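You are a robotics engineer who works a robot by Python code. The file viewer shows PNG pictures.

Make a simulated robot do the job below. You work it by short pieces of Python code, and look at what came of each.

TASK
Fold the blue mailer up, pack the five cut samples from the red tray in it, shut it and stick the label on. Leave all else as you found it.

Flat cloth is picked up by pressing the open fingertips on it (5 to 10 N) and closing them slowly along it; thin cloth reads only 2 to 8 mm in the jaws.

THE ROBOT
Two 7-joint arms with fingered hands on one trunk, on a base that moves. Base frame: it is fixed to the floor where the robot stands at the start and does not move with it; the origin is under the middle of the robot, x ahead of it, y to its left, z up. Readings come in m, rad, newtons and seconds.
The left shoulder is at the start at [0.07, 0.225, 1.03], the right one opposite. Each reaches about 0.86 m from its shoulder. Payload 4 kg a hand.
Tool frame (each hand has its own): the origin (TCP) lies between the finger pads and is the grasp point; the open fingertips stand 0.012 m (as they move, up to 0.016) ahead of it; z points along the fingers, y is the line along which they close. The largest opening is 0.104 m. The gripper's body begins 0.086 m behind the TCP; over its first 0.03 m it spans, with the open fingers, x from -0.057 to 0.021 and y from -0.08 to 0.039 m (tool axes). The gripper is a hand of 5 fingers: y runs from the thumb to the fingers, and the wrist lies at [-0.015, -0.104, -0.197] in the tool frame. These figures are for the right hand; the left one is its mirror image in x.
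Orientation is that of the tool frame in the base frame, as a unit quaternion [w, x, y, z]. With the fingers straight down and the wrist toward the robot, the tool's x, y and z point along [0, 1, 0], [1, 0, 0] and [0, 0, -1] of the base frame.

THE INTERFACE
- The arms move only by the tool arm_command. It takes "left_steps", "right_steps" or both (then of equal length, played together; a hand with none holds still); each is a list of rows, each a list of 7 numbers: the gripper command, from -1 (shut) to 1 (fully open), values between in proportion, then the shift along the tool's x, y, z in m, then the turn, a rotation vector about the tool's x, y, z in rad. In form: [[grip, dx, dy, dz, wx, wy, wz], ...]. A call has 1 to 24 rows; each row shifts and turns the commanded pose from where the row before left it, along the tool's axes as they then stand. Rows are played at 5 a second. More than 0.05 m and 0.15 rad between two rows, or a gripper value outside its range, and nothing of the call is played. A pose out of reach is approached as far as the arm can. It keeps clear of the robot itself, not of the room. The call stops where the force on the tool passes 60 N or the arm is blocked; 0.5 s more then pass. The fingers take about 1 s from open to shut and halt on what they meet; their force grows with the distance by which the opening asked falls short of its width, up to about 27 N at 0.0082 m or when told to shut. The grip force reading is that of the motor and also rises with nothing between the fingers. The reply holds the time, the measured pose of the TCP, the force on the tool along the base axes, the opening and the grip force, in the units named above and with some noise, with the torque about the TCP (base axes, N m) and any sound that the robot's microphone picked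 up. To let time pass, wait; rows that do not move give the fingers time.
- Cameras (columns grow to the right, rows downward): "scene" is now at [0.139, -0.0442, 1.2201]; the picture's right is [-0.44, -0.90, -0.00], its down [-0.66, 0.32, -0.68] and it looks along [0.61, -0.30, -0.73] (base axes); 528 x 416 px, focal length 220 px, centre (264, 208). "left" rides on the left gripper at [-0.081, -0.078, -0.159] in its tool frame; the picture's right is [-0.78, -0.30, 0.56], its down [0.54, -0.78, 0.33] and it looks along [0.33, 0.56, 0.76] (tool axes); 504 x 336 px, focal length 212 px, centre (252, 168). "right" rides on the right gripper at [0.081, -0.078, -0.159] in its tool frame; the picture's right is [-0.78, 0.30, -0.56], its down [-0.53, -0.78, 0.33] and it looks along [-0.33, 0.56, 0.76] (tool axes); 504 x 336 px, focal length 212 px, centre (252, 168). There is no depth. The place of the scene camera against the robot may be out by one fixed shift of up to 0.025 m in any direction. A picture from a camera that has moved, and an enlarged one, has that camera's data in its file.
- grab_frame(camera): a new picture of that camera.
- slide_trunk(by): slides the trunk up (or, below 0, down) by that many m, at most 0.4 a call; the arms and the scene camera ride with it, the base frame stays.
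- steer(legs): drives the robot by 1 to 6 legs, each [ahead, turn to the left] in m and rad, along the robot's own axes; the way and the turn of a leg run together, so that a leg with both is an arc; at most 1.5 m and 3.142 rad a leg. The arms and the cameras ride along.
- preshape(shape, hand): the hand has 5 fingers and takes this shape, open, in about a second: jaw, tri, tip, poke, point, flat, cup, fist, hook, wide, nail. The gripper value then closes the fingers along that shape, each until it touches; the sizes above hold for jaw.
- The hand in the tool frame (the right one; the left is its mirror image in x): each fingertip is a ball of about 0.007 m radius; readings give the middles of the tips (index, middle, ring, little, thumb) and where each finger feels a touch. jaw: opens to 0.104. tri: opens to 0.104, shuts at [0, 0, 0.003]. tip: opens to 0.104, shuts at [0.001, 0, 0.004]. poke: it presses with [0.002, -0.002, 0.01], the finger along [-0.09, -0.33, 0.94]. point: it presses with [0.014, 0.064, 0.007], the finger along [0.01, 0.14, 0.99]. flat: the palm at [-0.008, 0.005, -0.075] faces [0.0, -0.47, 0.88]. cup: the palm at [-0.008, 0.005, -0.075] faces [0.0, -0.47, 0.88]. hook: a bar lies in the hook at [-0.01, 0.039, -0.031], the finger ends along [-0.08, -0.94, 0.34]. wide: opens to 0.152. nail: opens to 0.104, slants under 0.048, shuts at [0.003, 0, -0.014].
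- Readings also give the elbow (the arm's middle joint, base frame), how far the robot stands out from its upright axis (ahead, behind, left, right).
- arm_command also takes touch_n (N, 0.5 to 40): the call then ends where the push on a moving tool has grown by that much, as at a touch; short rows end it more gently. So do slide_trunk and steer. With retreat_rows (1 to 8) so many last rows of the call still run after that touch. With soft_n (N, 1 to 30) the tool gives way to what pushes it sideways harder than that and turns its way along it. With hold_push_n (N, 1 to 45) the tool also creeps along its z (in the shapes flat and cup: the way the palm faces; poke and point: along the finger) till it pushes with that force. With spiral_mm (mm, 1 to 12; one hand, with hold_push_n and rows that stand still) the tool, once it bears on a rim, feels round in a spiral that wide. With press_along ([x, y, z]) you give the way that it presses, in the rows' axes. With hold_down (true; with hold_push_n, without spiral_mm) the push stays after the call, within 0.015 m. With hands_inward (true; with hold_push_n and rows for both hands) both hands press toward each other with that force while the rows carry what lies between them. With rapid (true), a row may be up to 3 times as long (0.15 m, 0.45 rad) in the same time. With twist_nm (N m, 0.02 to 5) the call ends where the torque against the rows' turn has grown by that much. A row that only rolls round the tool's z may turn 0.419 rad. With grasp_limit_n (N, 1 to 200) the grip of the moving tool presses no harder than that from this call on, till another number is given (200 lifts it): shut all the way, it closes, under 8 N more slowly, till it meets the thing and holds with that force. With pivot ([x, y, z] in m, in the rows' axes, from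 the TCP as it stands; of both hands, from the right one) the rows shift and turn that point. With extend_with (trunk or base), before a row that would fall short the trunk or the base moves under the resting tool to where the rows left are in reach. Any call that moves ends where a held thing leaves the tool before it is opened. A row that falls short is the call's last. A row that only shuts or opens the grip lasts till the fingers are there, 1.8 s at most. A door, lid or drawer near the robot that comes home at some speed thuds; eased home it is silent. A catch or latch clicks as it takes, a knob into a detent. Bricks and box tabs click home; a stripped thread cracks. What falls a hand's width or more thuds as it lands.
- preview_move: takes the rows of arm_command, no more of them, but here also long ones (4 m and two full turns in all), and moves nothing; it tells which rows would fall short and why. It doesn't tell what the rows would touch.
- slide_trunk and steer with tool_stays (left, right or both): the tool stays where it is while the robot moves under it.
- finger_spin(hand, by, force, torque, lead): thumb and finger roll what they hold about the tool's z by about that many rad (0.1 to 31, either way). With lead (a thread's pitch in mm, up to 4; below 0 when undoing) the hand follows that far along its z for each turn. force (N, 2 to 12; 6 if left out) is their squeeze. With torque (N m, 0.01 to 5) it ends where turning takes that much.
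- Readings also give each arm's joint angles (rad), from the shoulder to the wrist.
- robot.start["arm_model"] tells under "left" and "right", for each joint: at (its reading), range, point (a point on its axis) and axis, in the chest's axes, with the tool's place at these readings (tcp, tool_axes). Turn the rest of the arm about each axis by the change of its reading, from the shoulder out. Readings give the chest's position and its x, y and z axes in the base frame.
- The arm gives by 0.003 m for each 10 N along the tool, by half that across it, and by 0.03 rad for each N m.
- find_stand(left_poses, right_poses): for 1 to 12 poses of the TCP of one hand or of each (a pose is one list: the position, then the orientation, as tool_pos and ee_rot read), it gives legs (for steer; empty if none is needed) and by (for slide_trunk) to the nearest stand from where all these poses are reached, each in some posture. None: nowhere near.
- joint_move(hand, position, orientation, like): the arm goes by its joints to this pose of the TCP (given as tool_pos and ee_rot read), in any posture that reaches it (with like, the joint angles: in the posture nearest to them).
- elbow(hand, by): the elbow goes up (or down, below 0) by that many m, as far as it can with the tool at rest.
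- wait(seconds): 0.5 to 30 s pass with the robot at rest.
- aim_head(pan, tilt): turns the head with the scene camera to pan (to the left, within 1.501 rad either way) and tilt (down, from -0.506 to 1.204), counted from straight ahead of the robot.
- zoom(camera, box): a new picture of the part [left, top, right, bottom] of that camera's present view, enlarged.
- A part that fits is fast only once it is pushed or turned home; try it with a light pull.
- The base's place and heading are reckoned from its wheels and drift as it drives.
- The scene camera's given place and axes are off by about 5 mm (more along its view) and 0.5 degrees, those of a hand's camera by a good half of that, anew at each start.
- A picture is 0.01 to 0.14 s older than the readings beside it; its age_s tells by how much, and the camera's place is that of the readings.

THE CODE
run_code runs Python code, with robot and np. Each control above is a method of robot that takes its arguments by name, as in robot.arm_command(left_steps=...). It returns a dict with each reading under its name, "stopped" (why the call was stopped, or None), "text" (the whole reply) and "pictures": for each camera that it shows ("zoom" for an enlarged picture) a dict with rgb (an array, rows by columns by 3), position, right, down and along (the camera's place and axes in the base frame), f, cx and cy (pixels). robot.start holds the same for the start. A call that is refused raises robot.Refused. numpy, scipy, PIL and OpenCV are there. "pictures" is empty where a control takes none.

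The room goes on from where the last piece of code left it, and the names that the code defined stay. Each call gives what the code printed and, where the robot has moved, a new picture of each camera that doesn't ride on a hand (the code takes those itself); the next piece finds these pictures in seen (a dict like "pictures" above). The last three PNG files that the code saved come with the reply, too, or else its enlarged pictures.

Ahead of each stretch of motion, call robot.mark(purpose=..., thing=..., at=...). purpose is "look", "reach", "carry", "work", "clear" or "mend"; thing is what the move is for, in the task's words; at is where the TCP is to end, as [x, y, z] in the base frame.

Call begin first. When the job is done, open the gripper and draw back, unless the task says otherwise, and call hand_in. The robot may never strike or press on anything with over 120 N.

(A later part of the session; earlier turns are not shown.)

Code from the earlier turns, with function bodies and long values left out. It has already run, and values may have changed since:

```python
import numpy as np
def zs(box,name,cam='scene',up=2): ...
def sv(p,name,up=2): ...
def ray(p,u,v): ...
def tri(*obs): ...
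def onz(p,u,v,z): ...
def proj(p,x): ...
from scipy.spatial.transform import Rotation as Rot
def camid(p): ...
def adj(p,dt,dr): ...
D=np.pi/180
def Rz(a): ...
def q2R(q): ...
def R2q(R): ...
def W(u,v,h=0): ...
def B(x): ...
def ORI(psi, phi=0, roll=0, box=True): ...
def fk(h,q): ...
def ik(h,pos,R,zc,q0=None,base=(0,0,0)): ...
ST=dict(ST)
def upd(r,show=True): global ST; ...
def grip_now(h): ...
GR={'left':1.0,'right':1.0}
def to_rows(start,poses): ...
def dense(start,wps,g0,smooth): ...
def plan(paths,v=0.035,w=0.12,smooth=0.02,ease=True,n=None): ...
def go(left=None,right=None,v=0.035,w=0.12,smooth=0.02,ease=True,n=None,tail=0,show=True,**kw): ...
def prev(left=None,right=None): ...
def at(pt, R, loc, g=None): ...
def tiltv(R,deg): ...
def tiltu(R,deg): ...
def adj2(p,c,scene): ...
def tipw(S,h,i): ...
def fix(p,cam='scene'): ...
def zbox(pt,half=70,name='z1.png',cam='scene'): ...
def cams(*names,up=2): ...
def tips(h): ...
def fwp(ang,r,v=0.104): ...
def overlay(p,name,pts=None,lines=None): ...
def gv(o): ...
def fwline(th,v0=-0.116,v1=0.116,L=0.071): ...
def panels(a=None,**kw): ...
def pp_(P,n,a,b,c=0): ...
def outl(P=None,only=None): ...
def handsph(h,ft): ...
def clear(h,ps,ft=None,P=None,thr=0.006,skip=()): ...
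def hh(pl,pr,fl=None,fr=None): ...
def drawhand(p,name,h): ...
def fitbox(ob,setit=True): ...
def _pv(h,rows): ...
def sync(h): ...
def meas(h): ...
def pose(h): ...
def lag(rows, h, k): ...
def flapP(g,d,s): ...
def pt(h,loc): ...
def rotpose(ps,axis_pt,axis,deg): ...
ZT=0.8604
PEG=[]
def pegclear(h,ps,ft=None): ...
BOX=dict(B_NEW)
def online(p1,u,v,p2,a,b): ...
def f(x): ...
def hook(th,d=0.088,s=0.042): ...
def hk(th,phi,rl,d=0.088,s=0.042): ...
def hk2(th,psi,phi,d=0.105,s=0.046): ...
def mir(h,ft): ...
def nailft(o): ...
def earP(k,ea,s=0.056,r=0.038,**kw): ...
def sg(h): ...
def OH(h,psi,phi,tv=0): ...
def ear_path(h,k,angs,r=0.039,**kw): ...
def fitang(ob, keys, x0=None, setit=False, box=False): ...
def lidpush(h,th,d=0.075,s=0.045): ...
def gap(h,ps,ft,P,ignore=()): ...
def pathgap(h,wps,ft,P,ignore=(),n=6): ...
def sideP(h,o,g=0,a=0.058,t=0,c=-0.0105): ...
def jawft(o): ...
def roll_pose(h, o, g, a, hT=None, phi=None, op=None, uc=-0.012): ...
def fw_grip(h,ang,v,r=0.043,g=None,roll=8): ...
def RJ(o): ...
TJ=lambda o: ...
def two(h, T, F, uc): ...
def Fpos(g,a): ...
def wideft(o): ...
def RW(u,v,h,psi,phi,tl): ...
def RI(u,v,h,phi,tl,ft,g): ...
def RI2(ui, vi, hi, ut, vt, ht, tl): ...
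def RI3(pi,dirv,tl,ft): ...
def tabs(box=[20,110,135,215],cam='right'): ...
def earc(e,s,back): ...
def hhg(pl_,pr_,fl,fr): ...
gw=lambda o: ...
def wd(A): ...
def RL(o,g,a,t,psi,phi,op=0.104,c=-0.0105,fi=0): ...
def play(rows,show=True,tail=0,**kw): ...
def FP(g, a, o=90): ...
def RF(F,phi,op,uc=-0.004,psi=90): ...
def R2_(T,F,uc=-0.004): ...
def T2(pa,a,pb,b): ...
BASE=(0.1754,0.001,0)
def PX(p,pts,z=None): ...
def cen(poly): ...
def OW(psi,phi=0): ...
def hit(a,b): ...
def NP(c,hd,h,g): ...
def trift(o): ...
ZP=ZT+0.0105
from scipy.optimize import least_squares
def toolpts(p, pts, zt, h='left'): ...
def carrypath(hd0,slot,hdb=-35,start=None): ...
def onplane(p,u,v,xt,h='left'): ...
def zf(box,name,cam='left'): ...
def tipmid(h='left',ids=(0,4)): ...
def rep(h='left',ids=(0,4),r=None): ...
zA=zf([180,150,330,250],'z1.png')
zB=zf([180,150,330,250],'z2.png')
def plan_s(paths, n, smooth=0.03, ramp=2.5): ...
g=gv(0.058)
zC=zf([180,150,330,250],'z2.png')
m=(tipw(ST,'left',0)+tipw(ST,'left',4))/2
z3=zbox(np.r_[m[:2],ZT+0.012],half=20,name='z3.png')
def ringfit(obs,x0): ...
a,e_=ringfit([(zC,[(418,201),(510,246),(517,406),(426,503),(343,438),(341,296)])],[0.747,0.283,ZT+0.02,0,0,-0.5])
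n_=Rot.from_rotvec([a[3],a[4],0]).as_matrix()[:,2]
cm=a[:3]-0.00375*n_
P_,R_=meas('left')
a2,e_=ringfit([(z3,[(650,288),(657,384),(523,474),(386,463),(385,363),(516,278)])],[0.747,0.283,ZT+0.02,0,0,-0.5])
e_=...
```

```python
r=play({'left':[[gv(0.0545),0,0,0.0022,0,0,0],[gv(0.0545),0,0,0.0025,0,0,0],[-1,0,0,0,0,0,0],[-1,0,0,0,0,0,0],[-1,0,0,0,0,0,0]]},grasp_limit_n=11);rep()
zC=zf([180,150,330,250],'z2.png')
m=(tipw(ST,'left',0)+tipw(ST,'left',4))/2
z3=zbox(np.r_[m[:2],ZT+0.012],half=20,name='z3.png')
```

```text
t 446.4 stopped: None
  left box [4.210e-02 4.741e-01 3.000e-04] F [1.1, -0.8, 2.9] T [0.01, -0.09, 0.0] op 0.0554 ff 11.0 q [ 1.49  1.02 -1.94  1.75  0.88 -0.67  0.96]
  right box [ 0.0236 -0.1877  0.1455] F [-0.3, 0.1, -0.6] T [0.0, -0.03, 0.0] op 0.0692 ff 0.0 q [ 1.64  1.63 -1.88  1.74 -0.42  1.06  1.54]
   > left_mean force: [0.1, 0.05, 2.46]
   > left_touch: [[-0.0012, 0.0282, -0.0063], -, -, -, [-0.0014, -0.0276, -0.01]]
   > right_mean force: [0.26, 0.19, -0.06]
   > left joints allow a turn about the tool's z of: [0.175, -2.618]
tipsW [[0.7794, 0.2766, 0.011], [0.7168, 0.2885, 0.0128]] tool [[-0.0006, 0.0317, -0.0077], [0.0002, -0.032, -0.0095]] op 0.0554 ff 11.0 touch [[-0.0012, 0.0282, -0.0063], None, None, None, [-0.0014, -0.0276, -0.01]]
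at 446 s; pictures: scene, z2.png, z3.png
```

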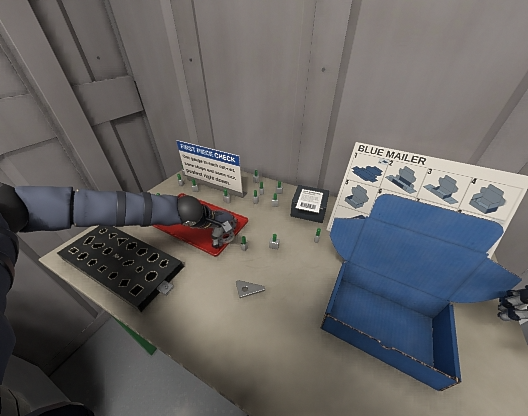

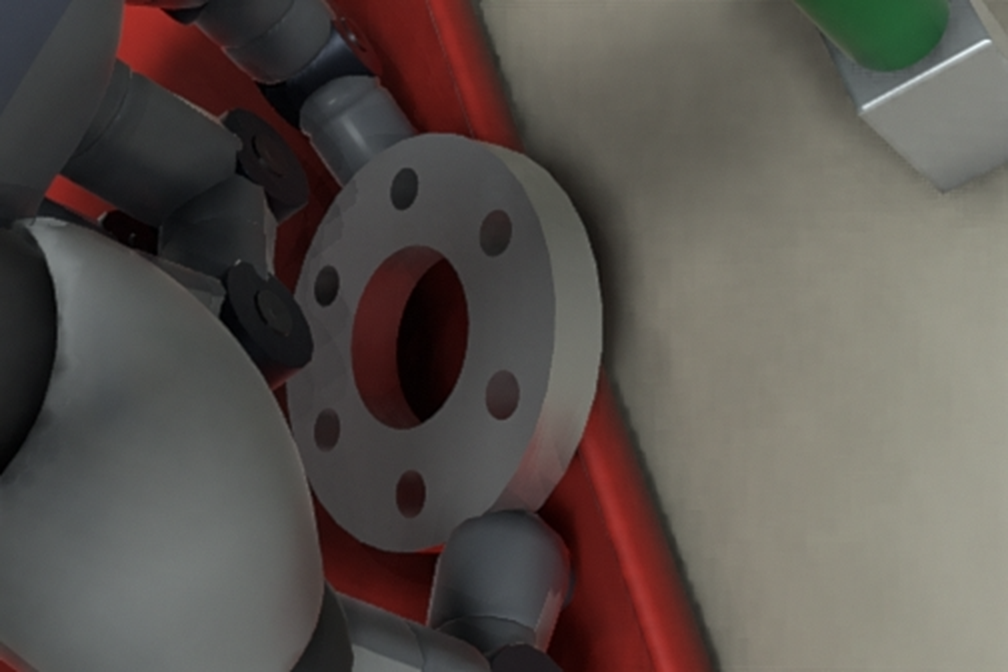

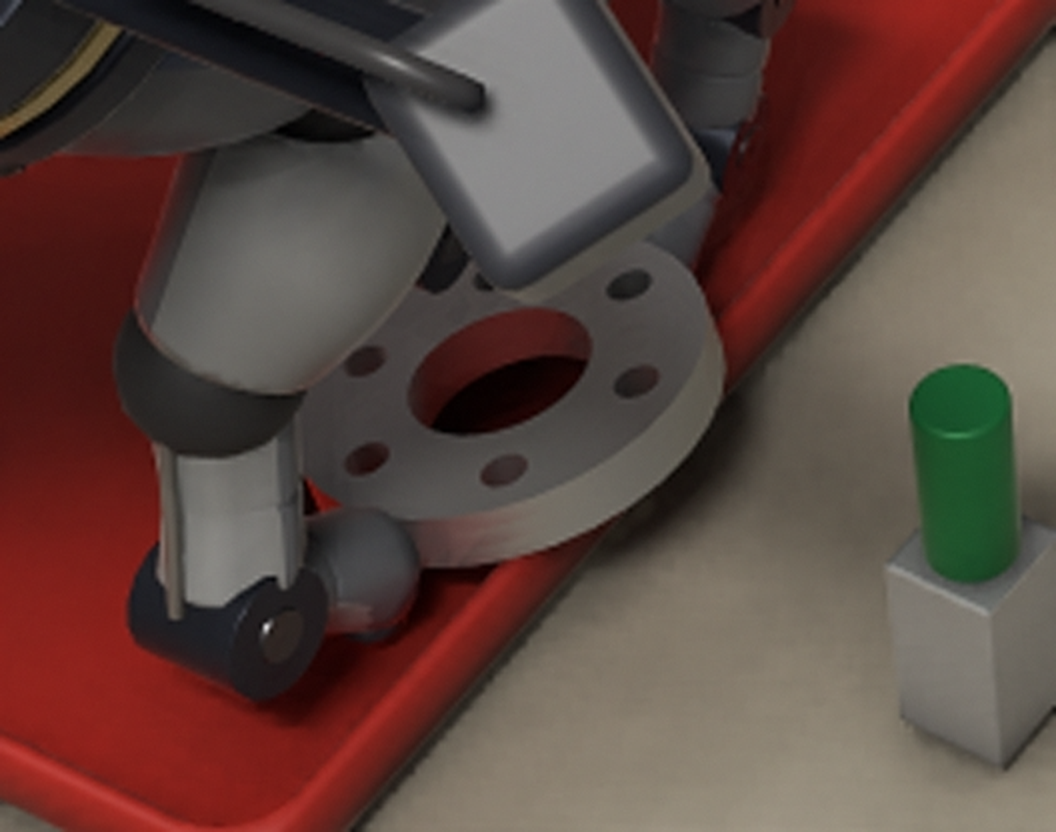

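```python
robot.mark(purpose='carry',thing='ring sample',at=W(-0.006,-0.045,0.0).tolist())
rows=plan_s({'left':[(np.r_[0.746,0.284,ZT+0.02],OW(-10)),(np.r_[0.715,0.292,ZT+0.038],OW(-14))]},5,smooth=0.01,ramp=2)
r=play(rows);rep()
zD=zf([180,150,330,250],'z2.png')
```

```text
t 447.9 stopped: None
  left box [0.008  0.4753 0.0341] F [-0.6, 0.9, -0.5] T [0.01, -0.02, -0.04] op 0.0554 ff 10.3 q [ 1.57  1.15 -1.95  1.9   0.94 -0.7   0.83]
  right box [ 0.0239 -0.1874  0.1454] F [-0.4, 0.3, -0.6] T [0.05, -0.03, -0.01] op 0.0692 ff 0.1 q [ 1.64  1.63 -1.88  1.74 -0.41  1.06  1.54]
   > left_touch: [[-0.0007, 0.027, -0.008], -, -, -, [-0.0011, -0.0273, -0.01]]
   > left joints allow a turn about the tool's z of: [0.175, -2.443]
tipsW [[0.7458, 0.2828, 0.0449], [0.6842, 0.2989, 0.0465]] tool [[-0.0006, 0.0317, -0.0077], [0.0002, -0.032, -0.0095]] op 0.0554 ff 10.3 touch [[-0.0007, 0.027, -0.008], None, None, None, [-0.0011, -0.0273, -0.01]]
at 448 s; pictures: scene, z2.png
```

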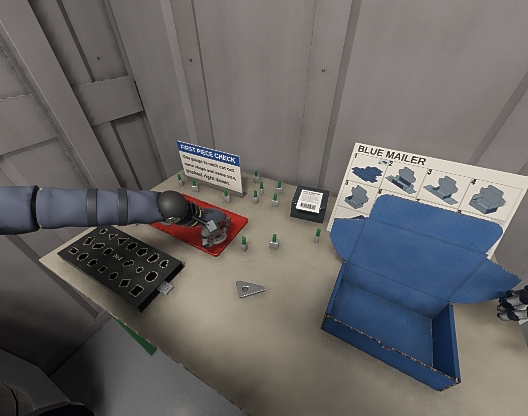

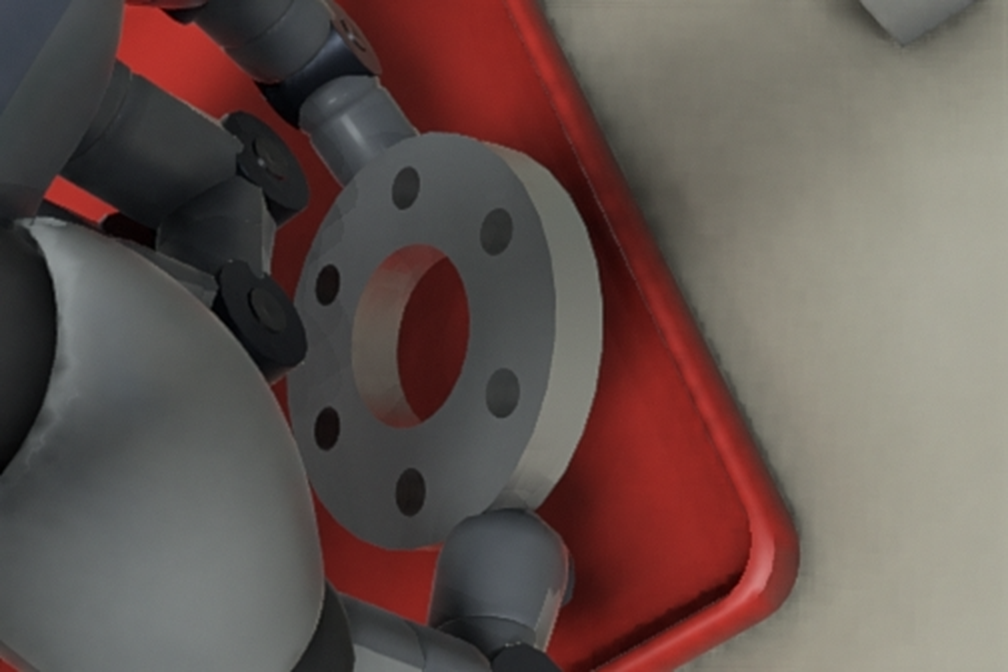

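```python
def boxpath(slot,hdb=-35,u=-0.004,hend=0.012):
    a=BOX['a']/D;Rb=OW(hdb+a)
    return [(W(-0.014,0.17,0.098),Rb),(W(-0.008,slot+0.025,0.102),Rb),(W(u,slot,0.065),Rb),(W(u,slot,hend),Rb)]
wp=[(np.r_[0.65,0.235,ZT+0.06],OW(-28))]+boxpath(-0.04)
ft=ST['left_fingertips'];P=panels();P2={k:x for k,x in P.items() if k!='base'}
def chk(wp,ft=None,h='left',N=20,smooth=0.03):
    pp,qq,gg=dense(pose(h),wp,-1,smooth);ft=ft or ST[h+'_fingertips'];out=[]
    for i in range(0,len(pp),max(1,len(pp)//N)):
        ps=(pp[i],Rot.from_quat(qq[i]).as_matrix());out.append((pegclear(h,ps,ft),)+gap(h,ps,ft,P2))
    print(out)
chk(wp)
rows=plan_s({'left':wp},18);print(np.abs(np.array(rows['left'])[:,1:4]).max(),max(np.linalg.norm(x[1:4]) for x in rows['left']))
r=play(rows);rep()
pl,=cams('left')
```

```text
[(41, 39, 'table/idx'), (14, 46, 'table/idx'), (9, 54, 'table/idx'), (25, 61, 'table/idx'), (46, 66, 'table/idx'), (63, 71, 'table/idx'), (76, 77, 'table/idx'), (90, 82, 'table/idx'), (101, 78, 'dL/idx'), (116, 59, 'dL/idx'), (136, 52, 'dL/idx'), (159, 33, 'sL/idx'), (170, 20, 'sL/idx'), (181, 24, 'sL/thumb'), (196, 29, 'sL/thumb'), (214, 43, 'lid/palm'), (234, 42, 'lid/palm'), (250, 40, 'lid/palm'), (258, 30, 'front/thumb'), (257, 23, 'front/thumb'), (251, 19, 'table/idx')]
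0.03735945589629288 0.03876947600225608
t 451.9 stopped: None
  left box [-0.0042 -0.0392  0.012 ] F [0.4, -0.2, -0.6] T [-0.02, 0.02, -0.01] op 0.0551 ff 11.1 q [ 1.24 -0.06 -1.69  1.6   0.69 -1.1   1.02]
  right box [ 0.024  -0.1876  0.1453] F [0.2, 1.0, 0.8] T [0.0, -0.01, 0.01] op 0.0692 ff 0.1 q [ 1.64  1.63 -1.88  1.74 -0.42  1.06  1.54]
   > left_touch: [[-0.0007, 0.0271, -0.0084], -, -, -, [-0.0011, -0.0267, -0.0096]]
   > left joints allow a turn about the tool's z of: [1.745, -0.873]
tipsW [[0.617, -0.2347, 0.0228], [0.5737, -0.1867, 0.0253]] tool [[-0.0017, 0.0327, -0.0076], [-0.0006, -0.032, -0.0105]] op 0.0551 ff 11.1 touch [[-0.0007, 0.0271, -0.0084], None, None, None, [-0.0011, -0.0267, -0.0096]]
at 452 s; pictures: scene, left.png
```

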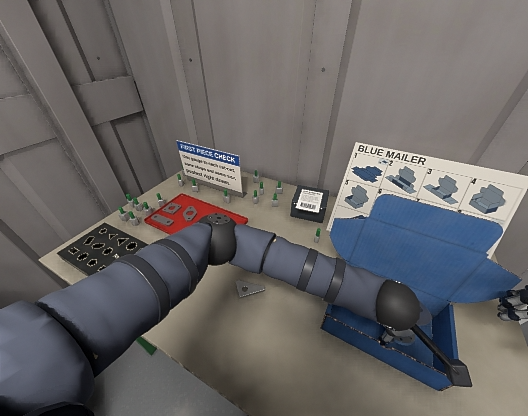

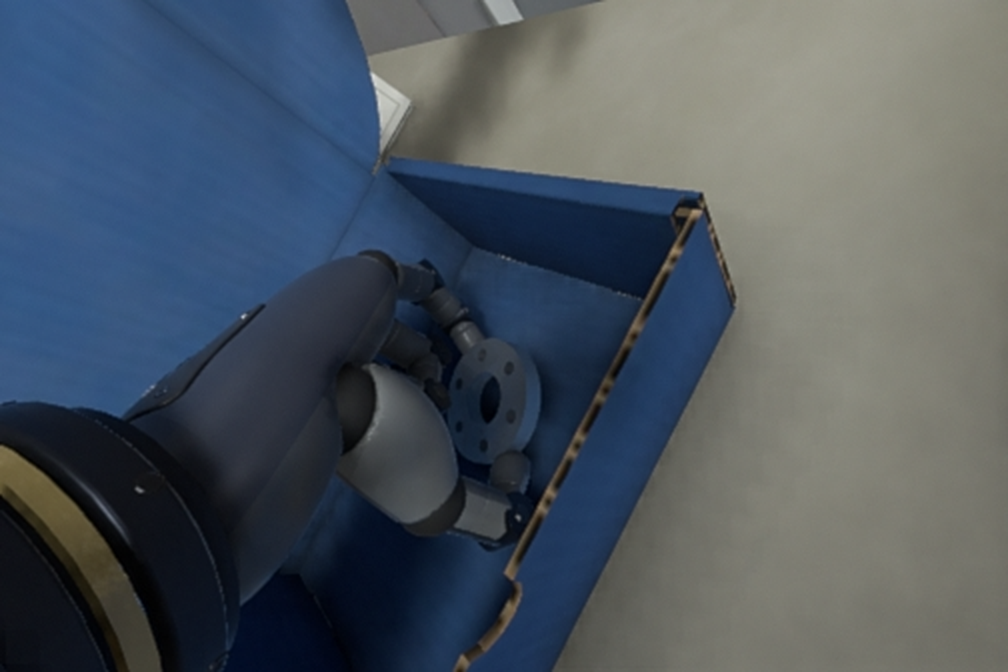

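```python
g=gv(0.060)
r=play({'left':[[-1,0,0,0.006,0,0,0],[-1,0,0,0.0035,0,0,0],[g,0,0,0,0,0,0],[g,0,0,-0.001,0,0,0]]});rep()
SQ=np.array([0.8265,0.5445])
robot.mark(purpose='reach',thing='square sample',at=[0.8265,0.5445,ZT+0.001])
Rb=OW(-35+BOX['a']/D);tm=np.array([0.0003,-0.0002,-0.0099])
wp=[(W(-0.005,-0.036,0.07),Rb,g),(W(-0.010,-0.005,0.105),Rb,g),(W(-0.012,0.17,0.105),Rb,g),(np.r_[0.66,0.28,ZT+0.10],OW(-28),g),at(np.r_[SQ-[0.012,0.02],ZT+0.06],OW(-9),tm,gv(0.055)),at(np.r_[SQ,ZT+0.03],OW(-8),tm,gv(0.0545))]
chk(wp)
rows=plan_s({'left':wp},23,ramp=2);print(max(np.linalg.norm(x[1:4]) for x in rows['left']))
```

```text
t 453.4 stopped: None
  left box [-0.0044 -0.0413  0.0043] F [0.7, 0.6, 2.0] T [-0.06, 0.0, 0.0] op 0.0596 ff 0.0 q [ 1.16 -0.06 -1.62  1.58  0.64 -1.14  0.96]
  right box [ 0.0237 -0.1876  0.1454] F [0.4, -0.6, -0.4] T [-0.01, 0.03, 0.0] op 0.0692 ff 0.0 q [ 1.64  1.63 -1.87  1.74 -0.42  1.06  1.55]
   > left_touch: [[-0.0045, 0.0336, 0.0024], -, -, -, -]
   > left joints allow a turn about the tool's z of: [1.745, -0.873]
tipsW [[0.6175, -0.2374, 0.0118], [0.5713, -0.1875, 0.0139]] tool [[-0.0013, 0.034, -0.0043], [-0.001, -0.034, -0.0068]] op 0.0596 ff 0.0 touch [[-0.0045, 0.0336, 0.0024], None, None, None, None]
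[(249, 4, 'table/idx'), (256, 21, 'front/thumb'), (253, 36, 'front/thumb'), (234, 44, 'lid/palm'), (205, 38, 'sL/thumb'), (183, 27, 'sL/thumb'), (168, 26, 'sL/idx'), (141, 52, 'dL/idx'), (118, 67, 'dL/idx'), (97, 101, 'dL/idx'), (85, 101, 'table/idx'), (61, 99, 'table/idx'), (50, 98, 'table/idx'), (59, 95, 'table/idx'), (79, 88, 'table/idx'), (112, 80, 'table/idx'), (153, 72, 'table/idx'), (196, 65, 'table/idx'), (222, 57, 'table/idx'), (241, 47, 'table/idx'), (246, 21, 'table/idx')]
0.042625612896422305
at 453 s; pictures: scene
```

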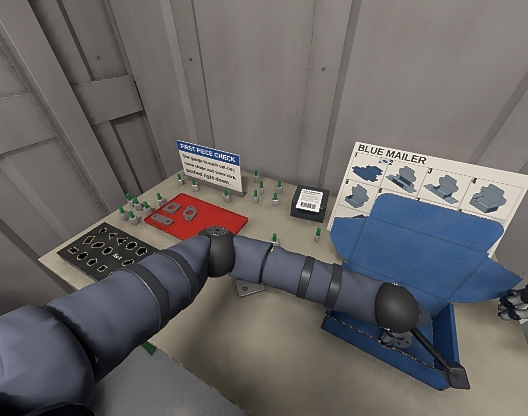

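```python
z3=zbox(np.r_[0.80,0.58,ZT+0.01],half=45,name='z3.png')
print(np.round(PEG,3))
overlay(z3,'z2.png',pts=[np.r_[SQ+[0.004,0.006],ZP]])
```

```text
[[0.836 0.001 0.86 ]
 [0.77  0.128 0.86 ]
 [0.735 0.218 0.86 ]
 [0.98  0.183 0.86 ]
 [0.976 0.263 0.86 ]]
at 453 s; pictures: z3.png, z2.png
```

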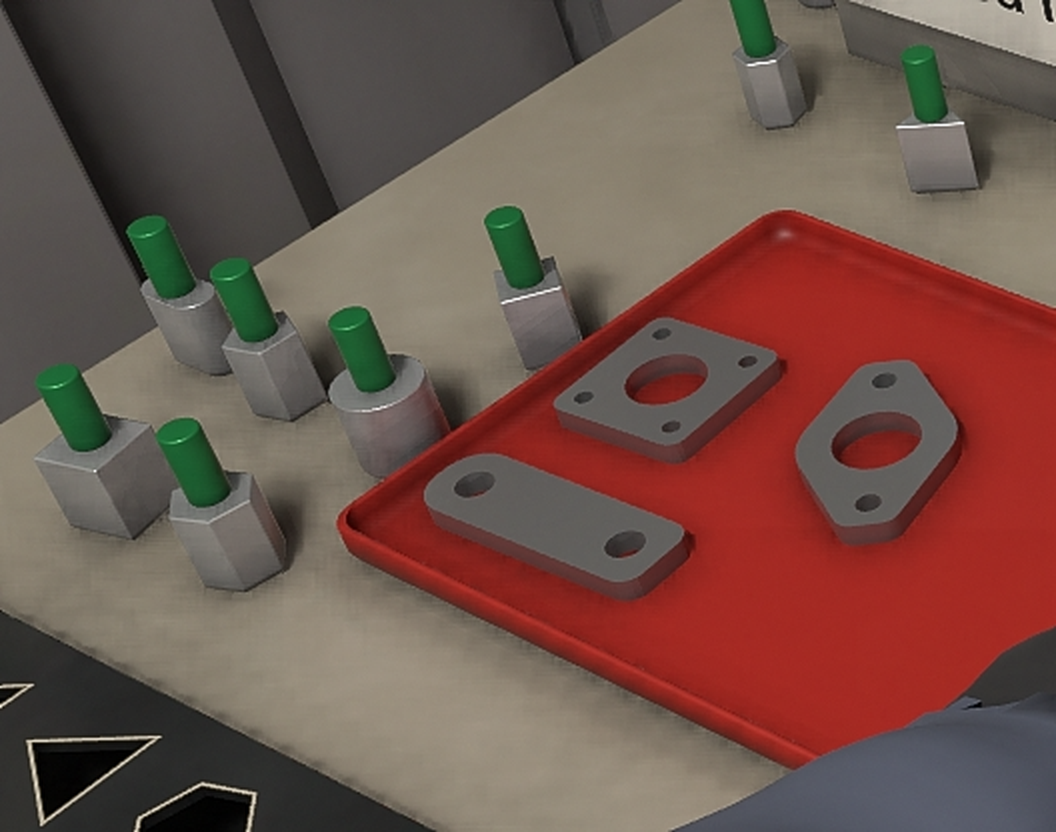

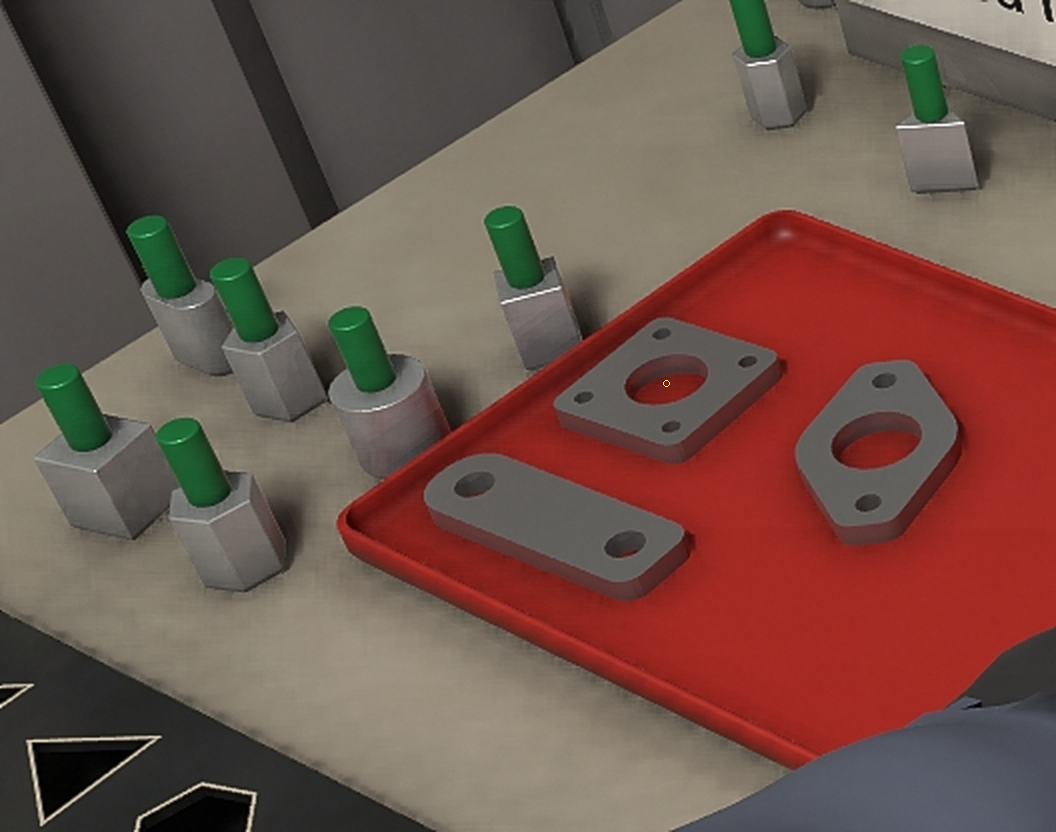

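```python
bias=np.array([0.004,0.006])
tops=PX(z3,[(503,216),(349,317),(230,267),(146,226),(179,430),(57,376),(918,52)],ZT+0.056)-bias;print(tops.round(4))
print('bases',(PX(z3,[(548,350),(400,450),(287,400),(238,565),(945,180)],ZT)-bias).round(4))
PEG=[np.array(p) for p in list(PEG)[:5]]+[np.r_[t,ZT] for t in tops]
sq=PX(z3,[(661,333),(747,361),(671,427),(583,397)])-bias;print(sq.round(4),sq.mean(0))
sqo=PX(z3,[(668,318),(772,350),(778,363),(686,443),(668,446),(558,411),(555,400),(650,321)])-bias;print(sqo.round(4))
lk=PX(z3,[(474,484),(624,544)])-bias;print(lk.round(4))
lko=PX(z3,[(515,456),(675,522),(683,543),(640,578),(606,580),(436,510),(425,490),(465,457)])-bias;print(lko.round(4))
print('rim',(PX(z3,[(342,520),(560,365),(780,212),(570,643),(800,757)],ZT+0.014)-bias).round(4))
ftn=[[0.0,0.034,-0.010],[0.0089,-0.0034,-0.0474],[0.0255,-0.007,-0.0563],[0.0358,-0.0082,-0.0624],[0,-0.034,-0.010]]
for nm,c,hd in(('sq',SQ,-8),('link',np.array([0.762,0.54]),-9)):
    ps=at(np.r_[c,ZT+0.0125],OW(hd),tm);print(nm,pegclear('left',ps,ftn),ik('left',ps[0],ps[1],1.206,ST['left_joint angles'],BASE))
```

```text
[[0.8405 0.6018]
 [0.7817 0.6127]
 [0.7919 0.6663]
 [0.8019 0.7081]
 [0.7225 0.6231]
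 [0.732  0.6765]
 [0.9674 0.5256]]
bases [[0.8401 0.6038]
 [0.7823 0.6167]
 [0.7923 0.6694]
 [0.7228 0.6278]
 [0.9679 0.5277]]
[[0.8488 0.5622]
 [0.8445 0.5262]
 [0.8083 0.53  ]
 [0.8127 0.5663]] [0.8285787  0.54616858]
[[0.8565 0.5649]
 [0.8519 0.5216]
 [0.8466 0.5158]
 [0.803  0.5208]
 [0.8    0.5254]
 [0.8043 0.5696]
 [0.8087 0.574 ]
 [0.8533 0.5697]]
[[0.7666 0.5723]
 [0.7571 0.5108]]
[[0.7816 0.5686]
 [0.7701 0.5019]
 [0.7628 0.494 ]
 [0.7458 0.4971]
 [0.742  0.5063]
 [0.753  0.5756]
 [0.7598 0.585 ]
 [0.7765 0.5834]]
rim [[0.7379 0.5963]
 [0.8211 0.5801]
 [0.9167 0.56  ]
 [0.7138 0.4969]
 [0.6951 0.4085]]
sq -3 (array([ 0.9004844 ,  0.83760253, -0.55576118,  0.74926109,  1.25570199,
       -0.98154724, -0.54809079]), np.float64(0.002278818943213059), np.float64(0.7143510925763813), array([0.25971532, 0.46326368, 1.07730887]))
link 13 (array([ 0.60785001,  1.05527482, -0.49934533,  1.14554229,  1.34475069,
       -0.93745909, -0.37717132]), np.float64(0.001036340539178912), np.float64(1.0696709056708447), array([0.18207269, 0.50750659, 1.07566955]))
at 453 s; pictures: none, as the robot has not moved
```

```python
SQ=np.array([0.8280,0.5452]);hd=-7
xl=np.array([-np.sin(hd*D),np.cos(hd*D)]);PP=SQ-0.012*xl
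robot.mark(purpose='reach',thing='square sample',at=[float(PP[0]),float(PP[1]),ZT+0.002])
g=gv(0.067)
wp=[(W(-0.0044,-0.041,0.02),Rb,g),(W(-0.005,-0.036,0.07),Rb,g),(W(-0.010,-0.005,0.105),Rb,g),(W(-0.012,0.17,0.105),Rb,g),(np.r_[0.66,0.28,ZT+0.10],OW(-28),g),at(np.r_[PP-[0.012,0.03],ZT+0.06],OW(-9),tm,gv(0.055)),at(np.r_[PP,ZT+0.027],OW(hd),tm,gv(0.0545))]
chk(wp,ftn)
rows=plan_s({'left':wp},23,ramp=2,smooth=0.025);print(max(np.linalg.norm(x[1:4]) for x in rows['left']))
rows['left'][0][0]=g
r=play(rows,tail=1);rep()
zE=zf([165,130,375,270],'z1.png')
pl,=cams('left')
```

```text
[(249, 9, 'table/idx'), (257, 21, 'front/thumb'), (254, 36, 'front/thumb'), (235, 44, 'lid/palm'), (207, 41, 'sL/thumb'), (184, 30, 'sL/thumb'), (169, 31, 'sL/idx'), (144, 48, 'dL/idx'), (120, 61, 'dL/idx'), (101, 94, 'dL/idx'), (86, 107, 'table/idx'), (67, 105, 'table/idx'), (54, 104, 'table/idx'), (60, 101, 'table/idx'), (75, 94, 'table/idx'), (106, 86, 'table/idx'), (145, 78, 'table/idx'), (135, 70, 'table/idx'), (93, 62, 'table/idx'), (54, 50, 'table/idx'), (13, 23, 'table/idx')]
0.04229575938947201
t 458.7 stopped: None
  left box [0.0669 0.7351 0.0147] F [-0.2, 0.1, 0.3] T [0.0, 0.0, 0.0] op 0.0551 ff 0.1 q [ 1.14  0.98 -1.25  0.83  1.67 -0.78 -0.42]
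  right box [ 0.0238 -0.1876  0.1454] F [0.0, 0.1, -0.3] T [0.0, -0.02, 0.02] op 0.0692 ff 0.1 q [ 1.64  1.63 -1.88  1.74 -0.42  1.06  1.54]
   > left joints allow a turn about the tool's z of: [0.349, -1.92]
tipsW [[0.8574, 0.5282, 0.0261], [0.7959, 0.5366, 0.0266]] tool [[-0.0009, 0.0307, -0.0085], [0.0, -0.0314, -0.0088]] op 0.0551 ff 0.1 touch None
at 459 s; pictures: scene, z1.png, left.png
```

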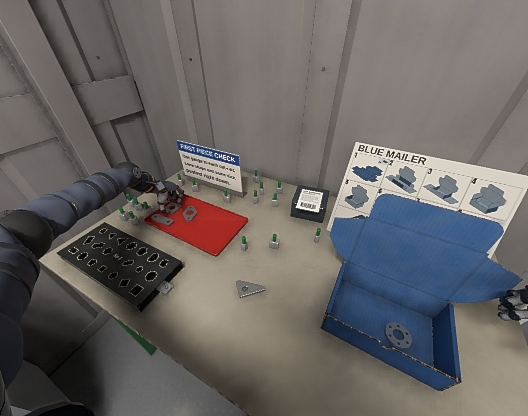

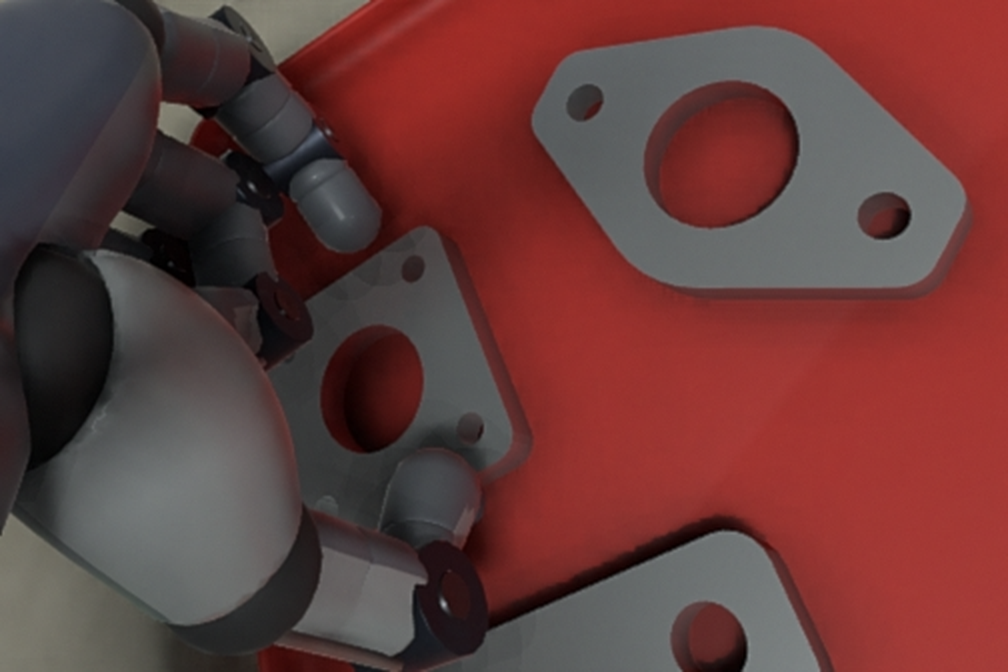

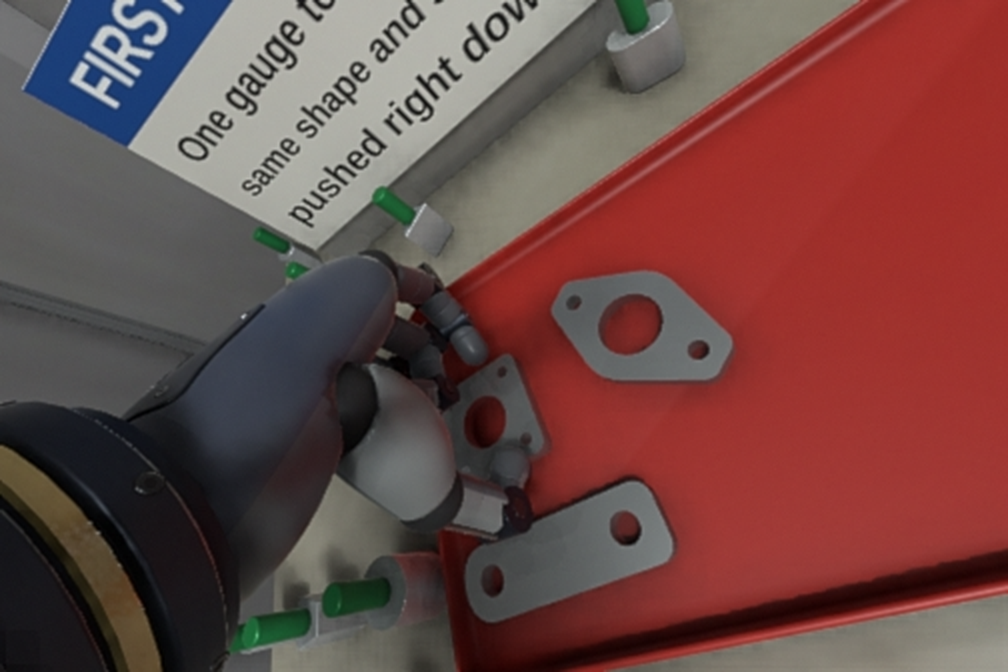

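```python
def nowtips(h='left'):
    a=_pv(h,[[GR[h],0,0,0,0,0,0]]);return a,np.linalg.norm(a[0]-a[4])-0.014
print(nowtips())
P_,R_=meas('left')
def tl(X):return (np.c_[X,np.full(len(X),ZP)]-P_)@R_
H=PX(zE,[(413,268),(470,427),(327,507)]);print(H.round(4),(H[0]+H[2])/2,np.degrees(np.arctan2(*(H[0]-H[1])[::-1])))
E=PX(zE,[(415,229),(320,290),(442,240),(512,435),(500,460)]);print(tl(E).round(4))
print('link',PX(zE,[(500,625),(715,530),(765,545),(708,640)]).round(4),tl(PX(zE,[(500,625),(715,530)])).round(4))
DI=PX(zE,[(532,118),(565,55),(760,26),(805,42),(960,180),(966,215),(925,284),(690,288),(635,265)]);print(DI.round(4),cen(DI))
print(PX(zE,[(584,102),(884,215)]).round(4))
for i,(u,v) in((0,(350,218)),(4,(433,494))):
    t=tipw(ST,'left',i);print(t.round(4),(proj(zE,t)*2).round(0),onz(zE,u/2,v/2,t[2]).round(4))
```

```text
(array([[0.858, 0.528, 0.887],
       [0.824, 0.542, 0.926],
       [0.823, 0.559, 0.935],
       [0.823, 0.57 , 0.941],
       [0.795, 0.537, 0.887]]), np.float64(0.049639610306789234))
[[0.8459 0.5267]
 [0.8103 0.5311]
 [0.815  0.5663]] [0.83045597 0.54651363] -6.974165774037381
[[-0.0072  0.0273  0.0071]
 [ 0.0192  0.0278  0.0072]
 [-0.012   0.0213  0.0071]
 [-0.0111 -0.0216  0.0072]
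 [-0.0072 -0.0246  0.0073]]
link [[0.7781 0.5424]
 [0.7719 0.5016]
 [0.7662 0.4962]
 [0.7594 0.5116]] [[ 0.0036 -0.0497  0.0074]
 [-0.0377 -0.0509  0.0073]]
[[0.8557 0.4889]
 [0.8624 0.4762]
 [0.8387 0.4454]
 [0.8303 0.4418]
 [0.7944 0.4398]
 [0.7895 0.4427]
 [0.7846 0.4538]
 [0.8065 0.4829]
 [0.8162 0.4885]] [0.82321772 0.46481697]
[[0.8505 0.4787]
 [0.7969 0.4515]]
[0.8574 0.5282 0.8865] [342. 208.] [0.8542 0.5275 0.8865]
[0.7959 0.5366 0.887 ] [432. 505.] [0.7973 0.5356 0.887 ]
at 459 s; pictures: scene
```

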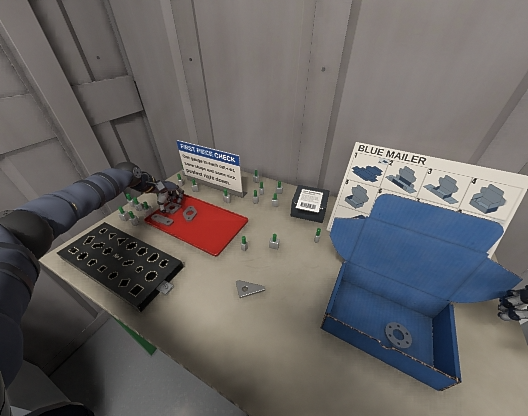

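```python
g=gv(0.0585)
r=play({'left':[[g,0,0.0006,0.001,0,0,0],[g,0,0,0.002,0,0,0],[g,0,0,0,0,0,0]]});rep();print(nowtips()[1])
```

```text
t 459.4 stopped: None
  left box [0.0675 0.7338 0.01  ] F [1.0, 0.3, -0.6] T [-0.01, 0.01, 0.0] op 0.0583 ff 0.2 q [ 1.14  0.97 -1.24  0.81  1.67 -0.78 -0.43]
  right box [ 0.0239 -0.1874  0.1454] F [-0.4, -0.2, 0.1] T [0.01, -0.03, 0.01] op 0.0692 ff 0.1 q [ 1.64  1.63 -1.88  1.74 -0.42  1.06  1.54]
   > left joints allow a turn about the tool's z of: [0.349, -1.92]
tipsW [[0.8631, 0.5275, 0.0191], [0.7899, 0.5364, 0.0197]] tool [[0.0005, 0.036, -0.0062], [0.0004, -0.0377, -0.0066]] op 0.0583 ff 0.2 touch None
0.058567210226106906
at 459 s; pictures: scene
```

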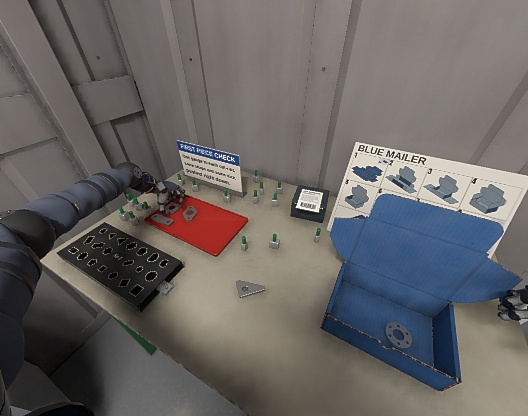

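```python
g=gv(0.054)
r=play({'left':[[g,0,0,0.0035,0,0,0],[g,0,0,0.0035,0,0,0],[g,0,0,0.003,0,0,0]]+[[g,0,0,0,0,0,0]]*3},hold_push_n=3.5,grasp_limit_n=7);rep()
r=play({'left':[[-1,0,0,0,0,0,0]]*5},hold_push_n=3.5,grasp_limit_n=7);rep()
zA=zf([165,130,375,270],'z1.png')
z3=zbox(np.r_[0.825,0.55,ZT+0.03],half=22,name='z3.png')
```

```text
t 461.1 stopped: None
  left box [0.0668 0.7354 0.0011] F [0.6, 0.1, 2.1] T [-0.02, -0.08, 0.04] op 0.0551 ff 4.7 q [ 1.12  0.95 -1.23  0.79  1.68 -0.76 -0.45]
  right box [ 0.0236 -0.1876  0.1455] F [-0.4, -0.6, 0.0] T [0.01, 0.01, -0.01] op 0.0692 ff 0.0 q [ 1.64  1.63 -1.88  1.74 -0.42  1.06  1.54]
   > left_mean force: [0.33, 0.47, 3.54]
   > left_touch: [[-0.0027, 0.0282, -0.0041], -, -, -, [0.0005, -0.0261, -0.0077]]
   > right_mean force: [0.02, 0.11, 0.05]
   > left joints allow a turn about the tool's z of: [0.349, -1.745]
tipsW [[0.8577, 0.5296, 0.0121], [0.795, 0.5365, 0.0133]] tool [[0.0003, 0.0309, -0.0079], [-0.0005, -0.0321, -0.0093]] op 0.0551 ff 4.7 touch [[-0.0027, 0.0282, -0.0041], None, None, None, [0.0005, -0.0261, -0.0077]]
t 462.9 stopped: None
  left box [ 0.0673  0.7349 -0.0008] F [0.2, 0.6, 3.9] T [-0.07, -0.12, -0.01] op 0.0538 ff 7.2 q [ 1.11  0.95 -1.23  0.78  1.69 -0.75 -0.46]
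  right box [ 0.0234 -0.1877  0.1455] F [-0.8, -1.0, -0.3] T [0.01, -0.01, 0.0] op 0.0692 ff 0.1 q [ 1.64  1.63 -1.88  1.74 -0.42  1.06  1.54]
   > left_mean force: [0.58, 0.65, 3.0]
   > left_touch: [[-0.0024, 0.0282, -0.0058], -, -, -, [-0.0001, -0.027, -0.0092]]
   > right_mean force: [0.07, 0.02, -0.05]
   > left joints allow a turn about the tool's z of: [0.349, -1.745]
tipsW [[0.8576, 0.528, 0.0116], [0.7951, 0.5353, 0.0126]] tool [[-0.0008, 0.0306, -0.0093], [-0.0011, -0.0324, -0.0105]] op 0.0538 ff 7.2 touch [[-0.0024, 0.0282, -0.0058], None, None, None, [-0.0001, -0.027, -0.0092]]
at 463 s; pictures: scene, z1.png, z3.png
```

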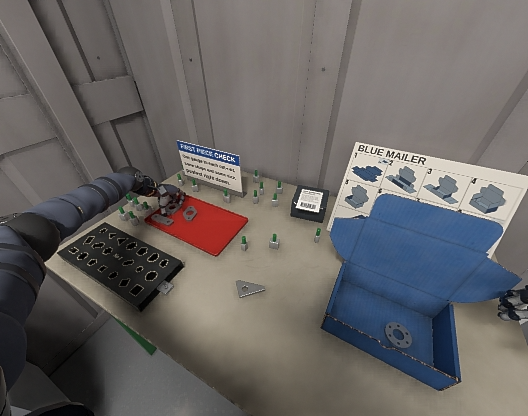

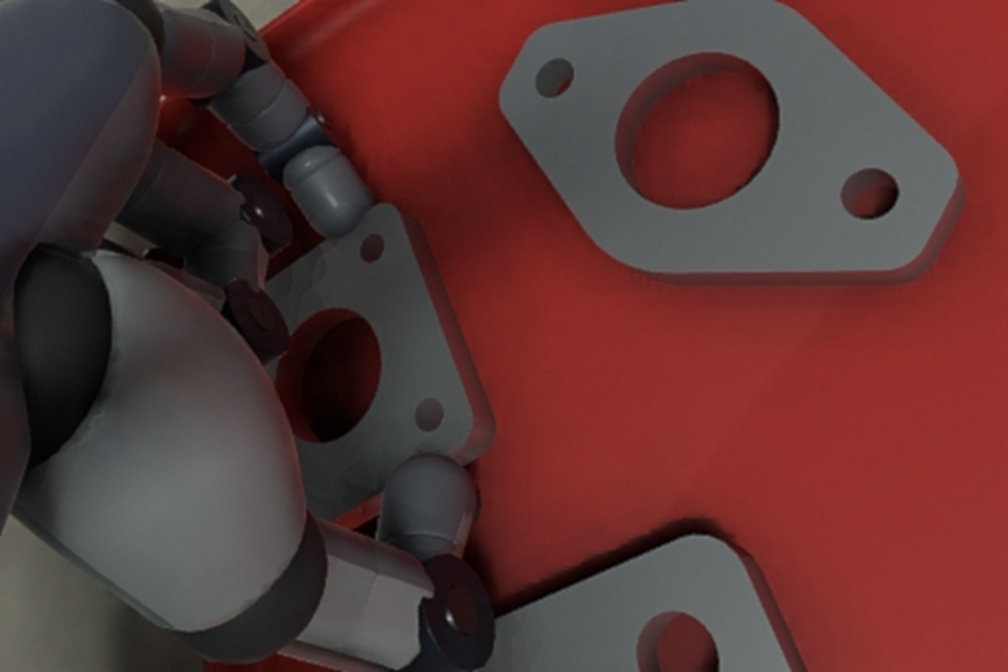

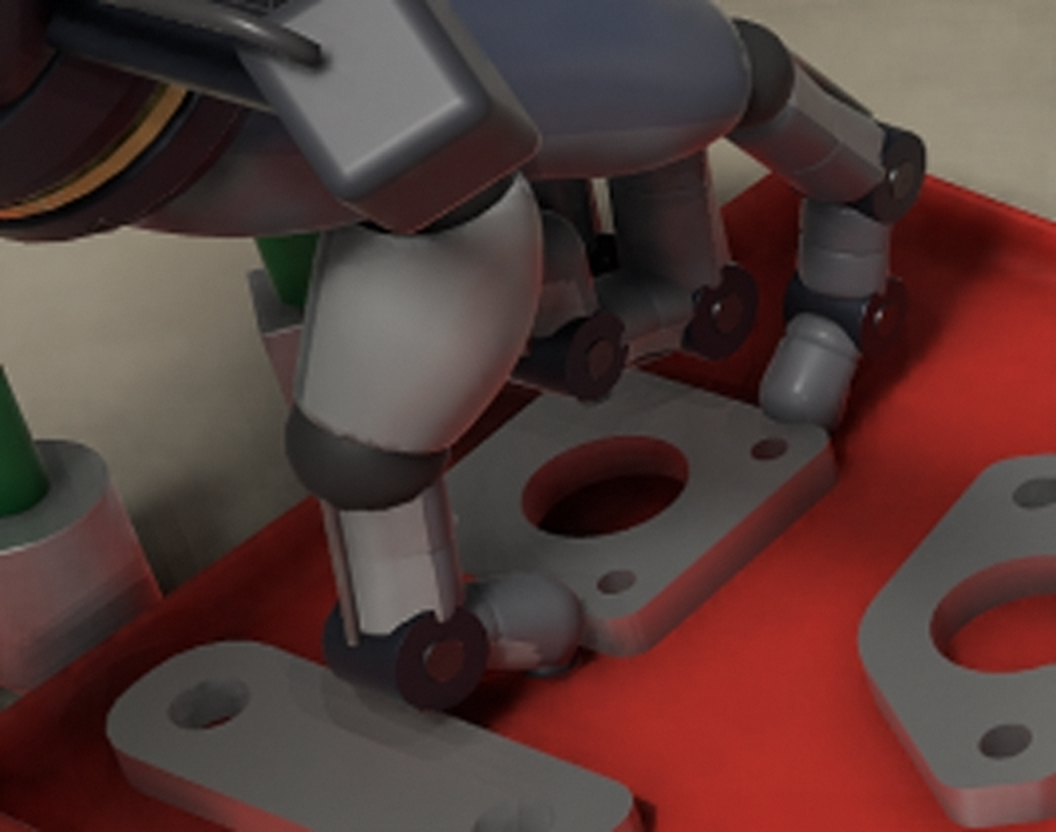

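```python
robot.mark(purpose='work',thing='square sample: rest its edge on the next sample for a deeper grip',at=[0.832,0.492,ZT+0.008])
sync('left');p0=meas('left')[0]
wp=[(p0+[0,-0.004,0.007],OW(-7)),(p0+[0.001,-0.018,0.0115],OW(-5)),(p0+[0.005,-0.034,0.0115],OW(-1)),(p0+[0.006,-0.040,0.008],OW(0))]
rows={'left':to_rows(pose('left'),[(a,b,-1) for a,b in wp])}
r=play(rows,grasp_limit_n=8);rep()
zA=zf([165,130,375,270],'z1.png')
z3=zbox(np.r_[0.83,0.51,ZT+0.02],half=22,name='z3.png')
```

```text
t 464.2 stopped: stopped in row 4 (left hand): the held thing left the tool; the commanded pose is now the measured one
  left box [0.0766 0.7065 0.0112] F [0.3, 0.1, -0.3] T [0.03, 0.0, 0.0] op 0.042 ff 0.1 q [ 1.15  1.   -1.3   0.98  1.48 -0.73 -0.09]
  right box [ 0.0235 -0.187   0.1458] F [0.2, 0.0, -0.4] T [0.0, -0.03, 0.02] op 0.0692 ff 0.0 q [ 1.64  1.63 -1.88  1.74 -0.42  1.06  1.54]
   > left joints allow a turn about the tool's z of: [0.524, -1.745]
   > stopped in row 4 (left hand): the held thing left the tool; the commanded pose is now the measured one
tipsW [[0.8586, 0.5017, 0.027], [0.8028, 0.5029, 0.029]] tool [[-0.0001, 0.0281, -0.0129], [-0.0008, -0.0277, -0.0147]] op 0.042 ff 0.1 touch None
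at 466 s; pictures: scene, z1.png, z3.png
```

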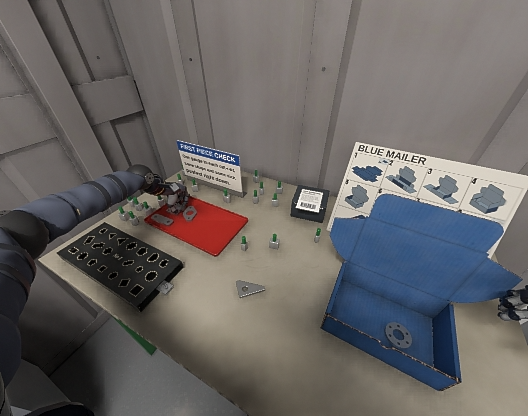

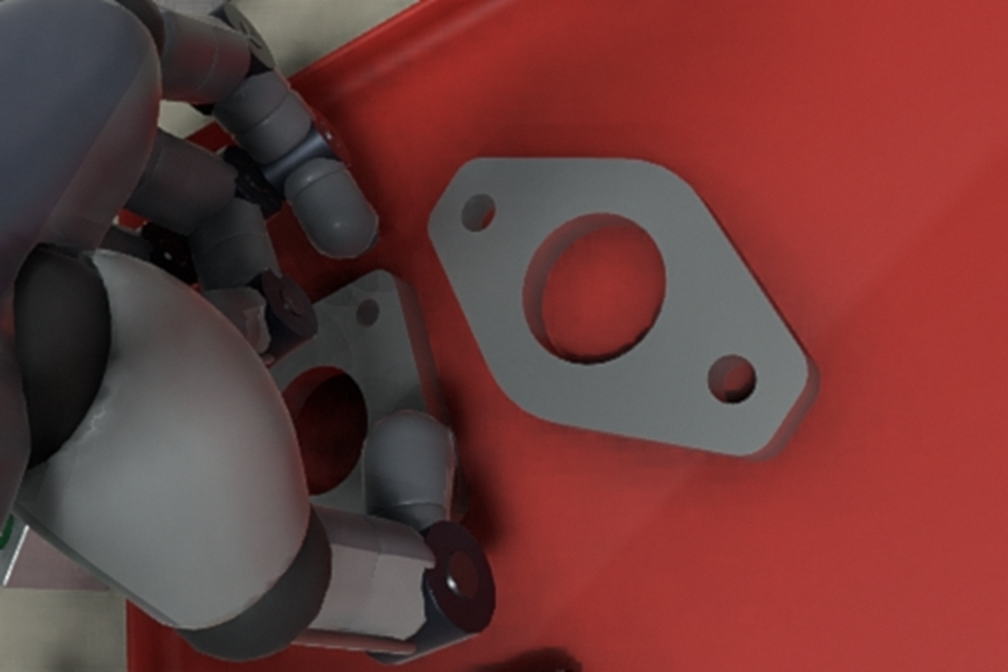

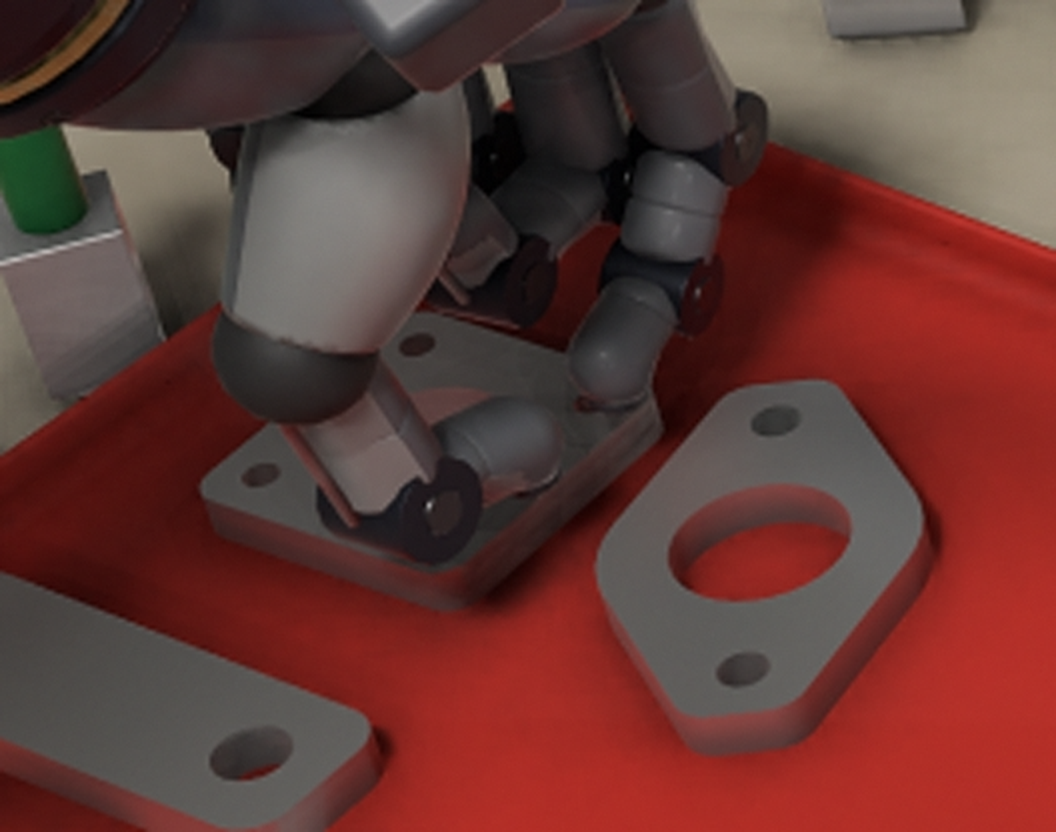

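```python
r=None
zA=zf([165,160,315,260],'z1.png')
z3=zbox(np.r_[0.83,0.52,ZT+0.012],half=20,name='z3.png')
print(nowtips())
```

```text
(array([[0.837, 0.498, 0.887],
       [0.827, 0.511, 0.921],
       [0.824, 0.527, 0.929],
       [0.824, 0.538, 0.936],
       [0.816, 0.5  , 0.889]]), np.float64(0.007189620100417108))
at 466 s; pictures: scene, z1.png, z3.png
```

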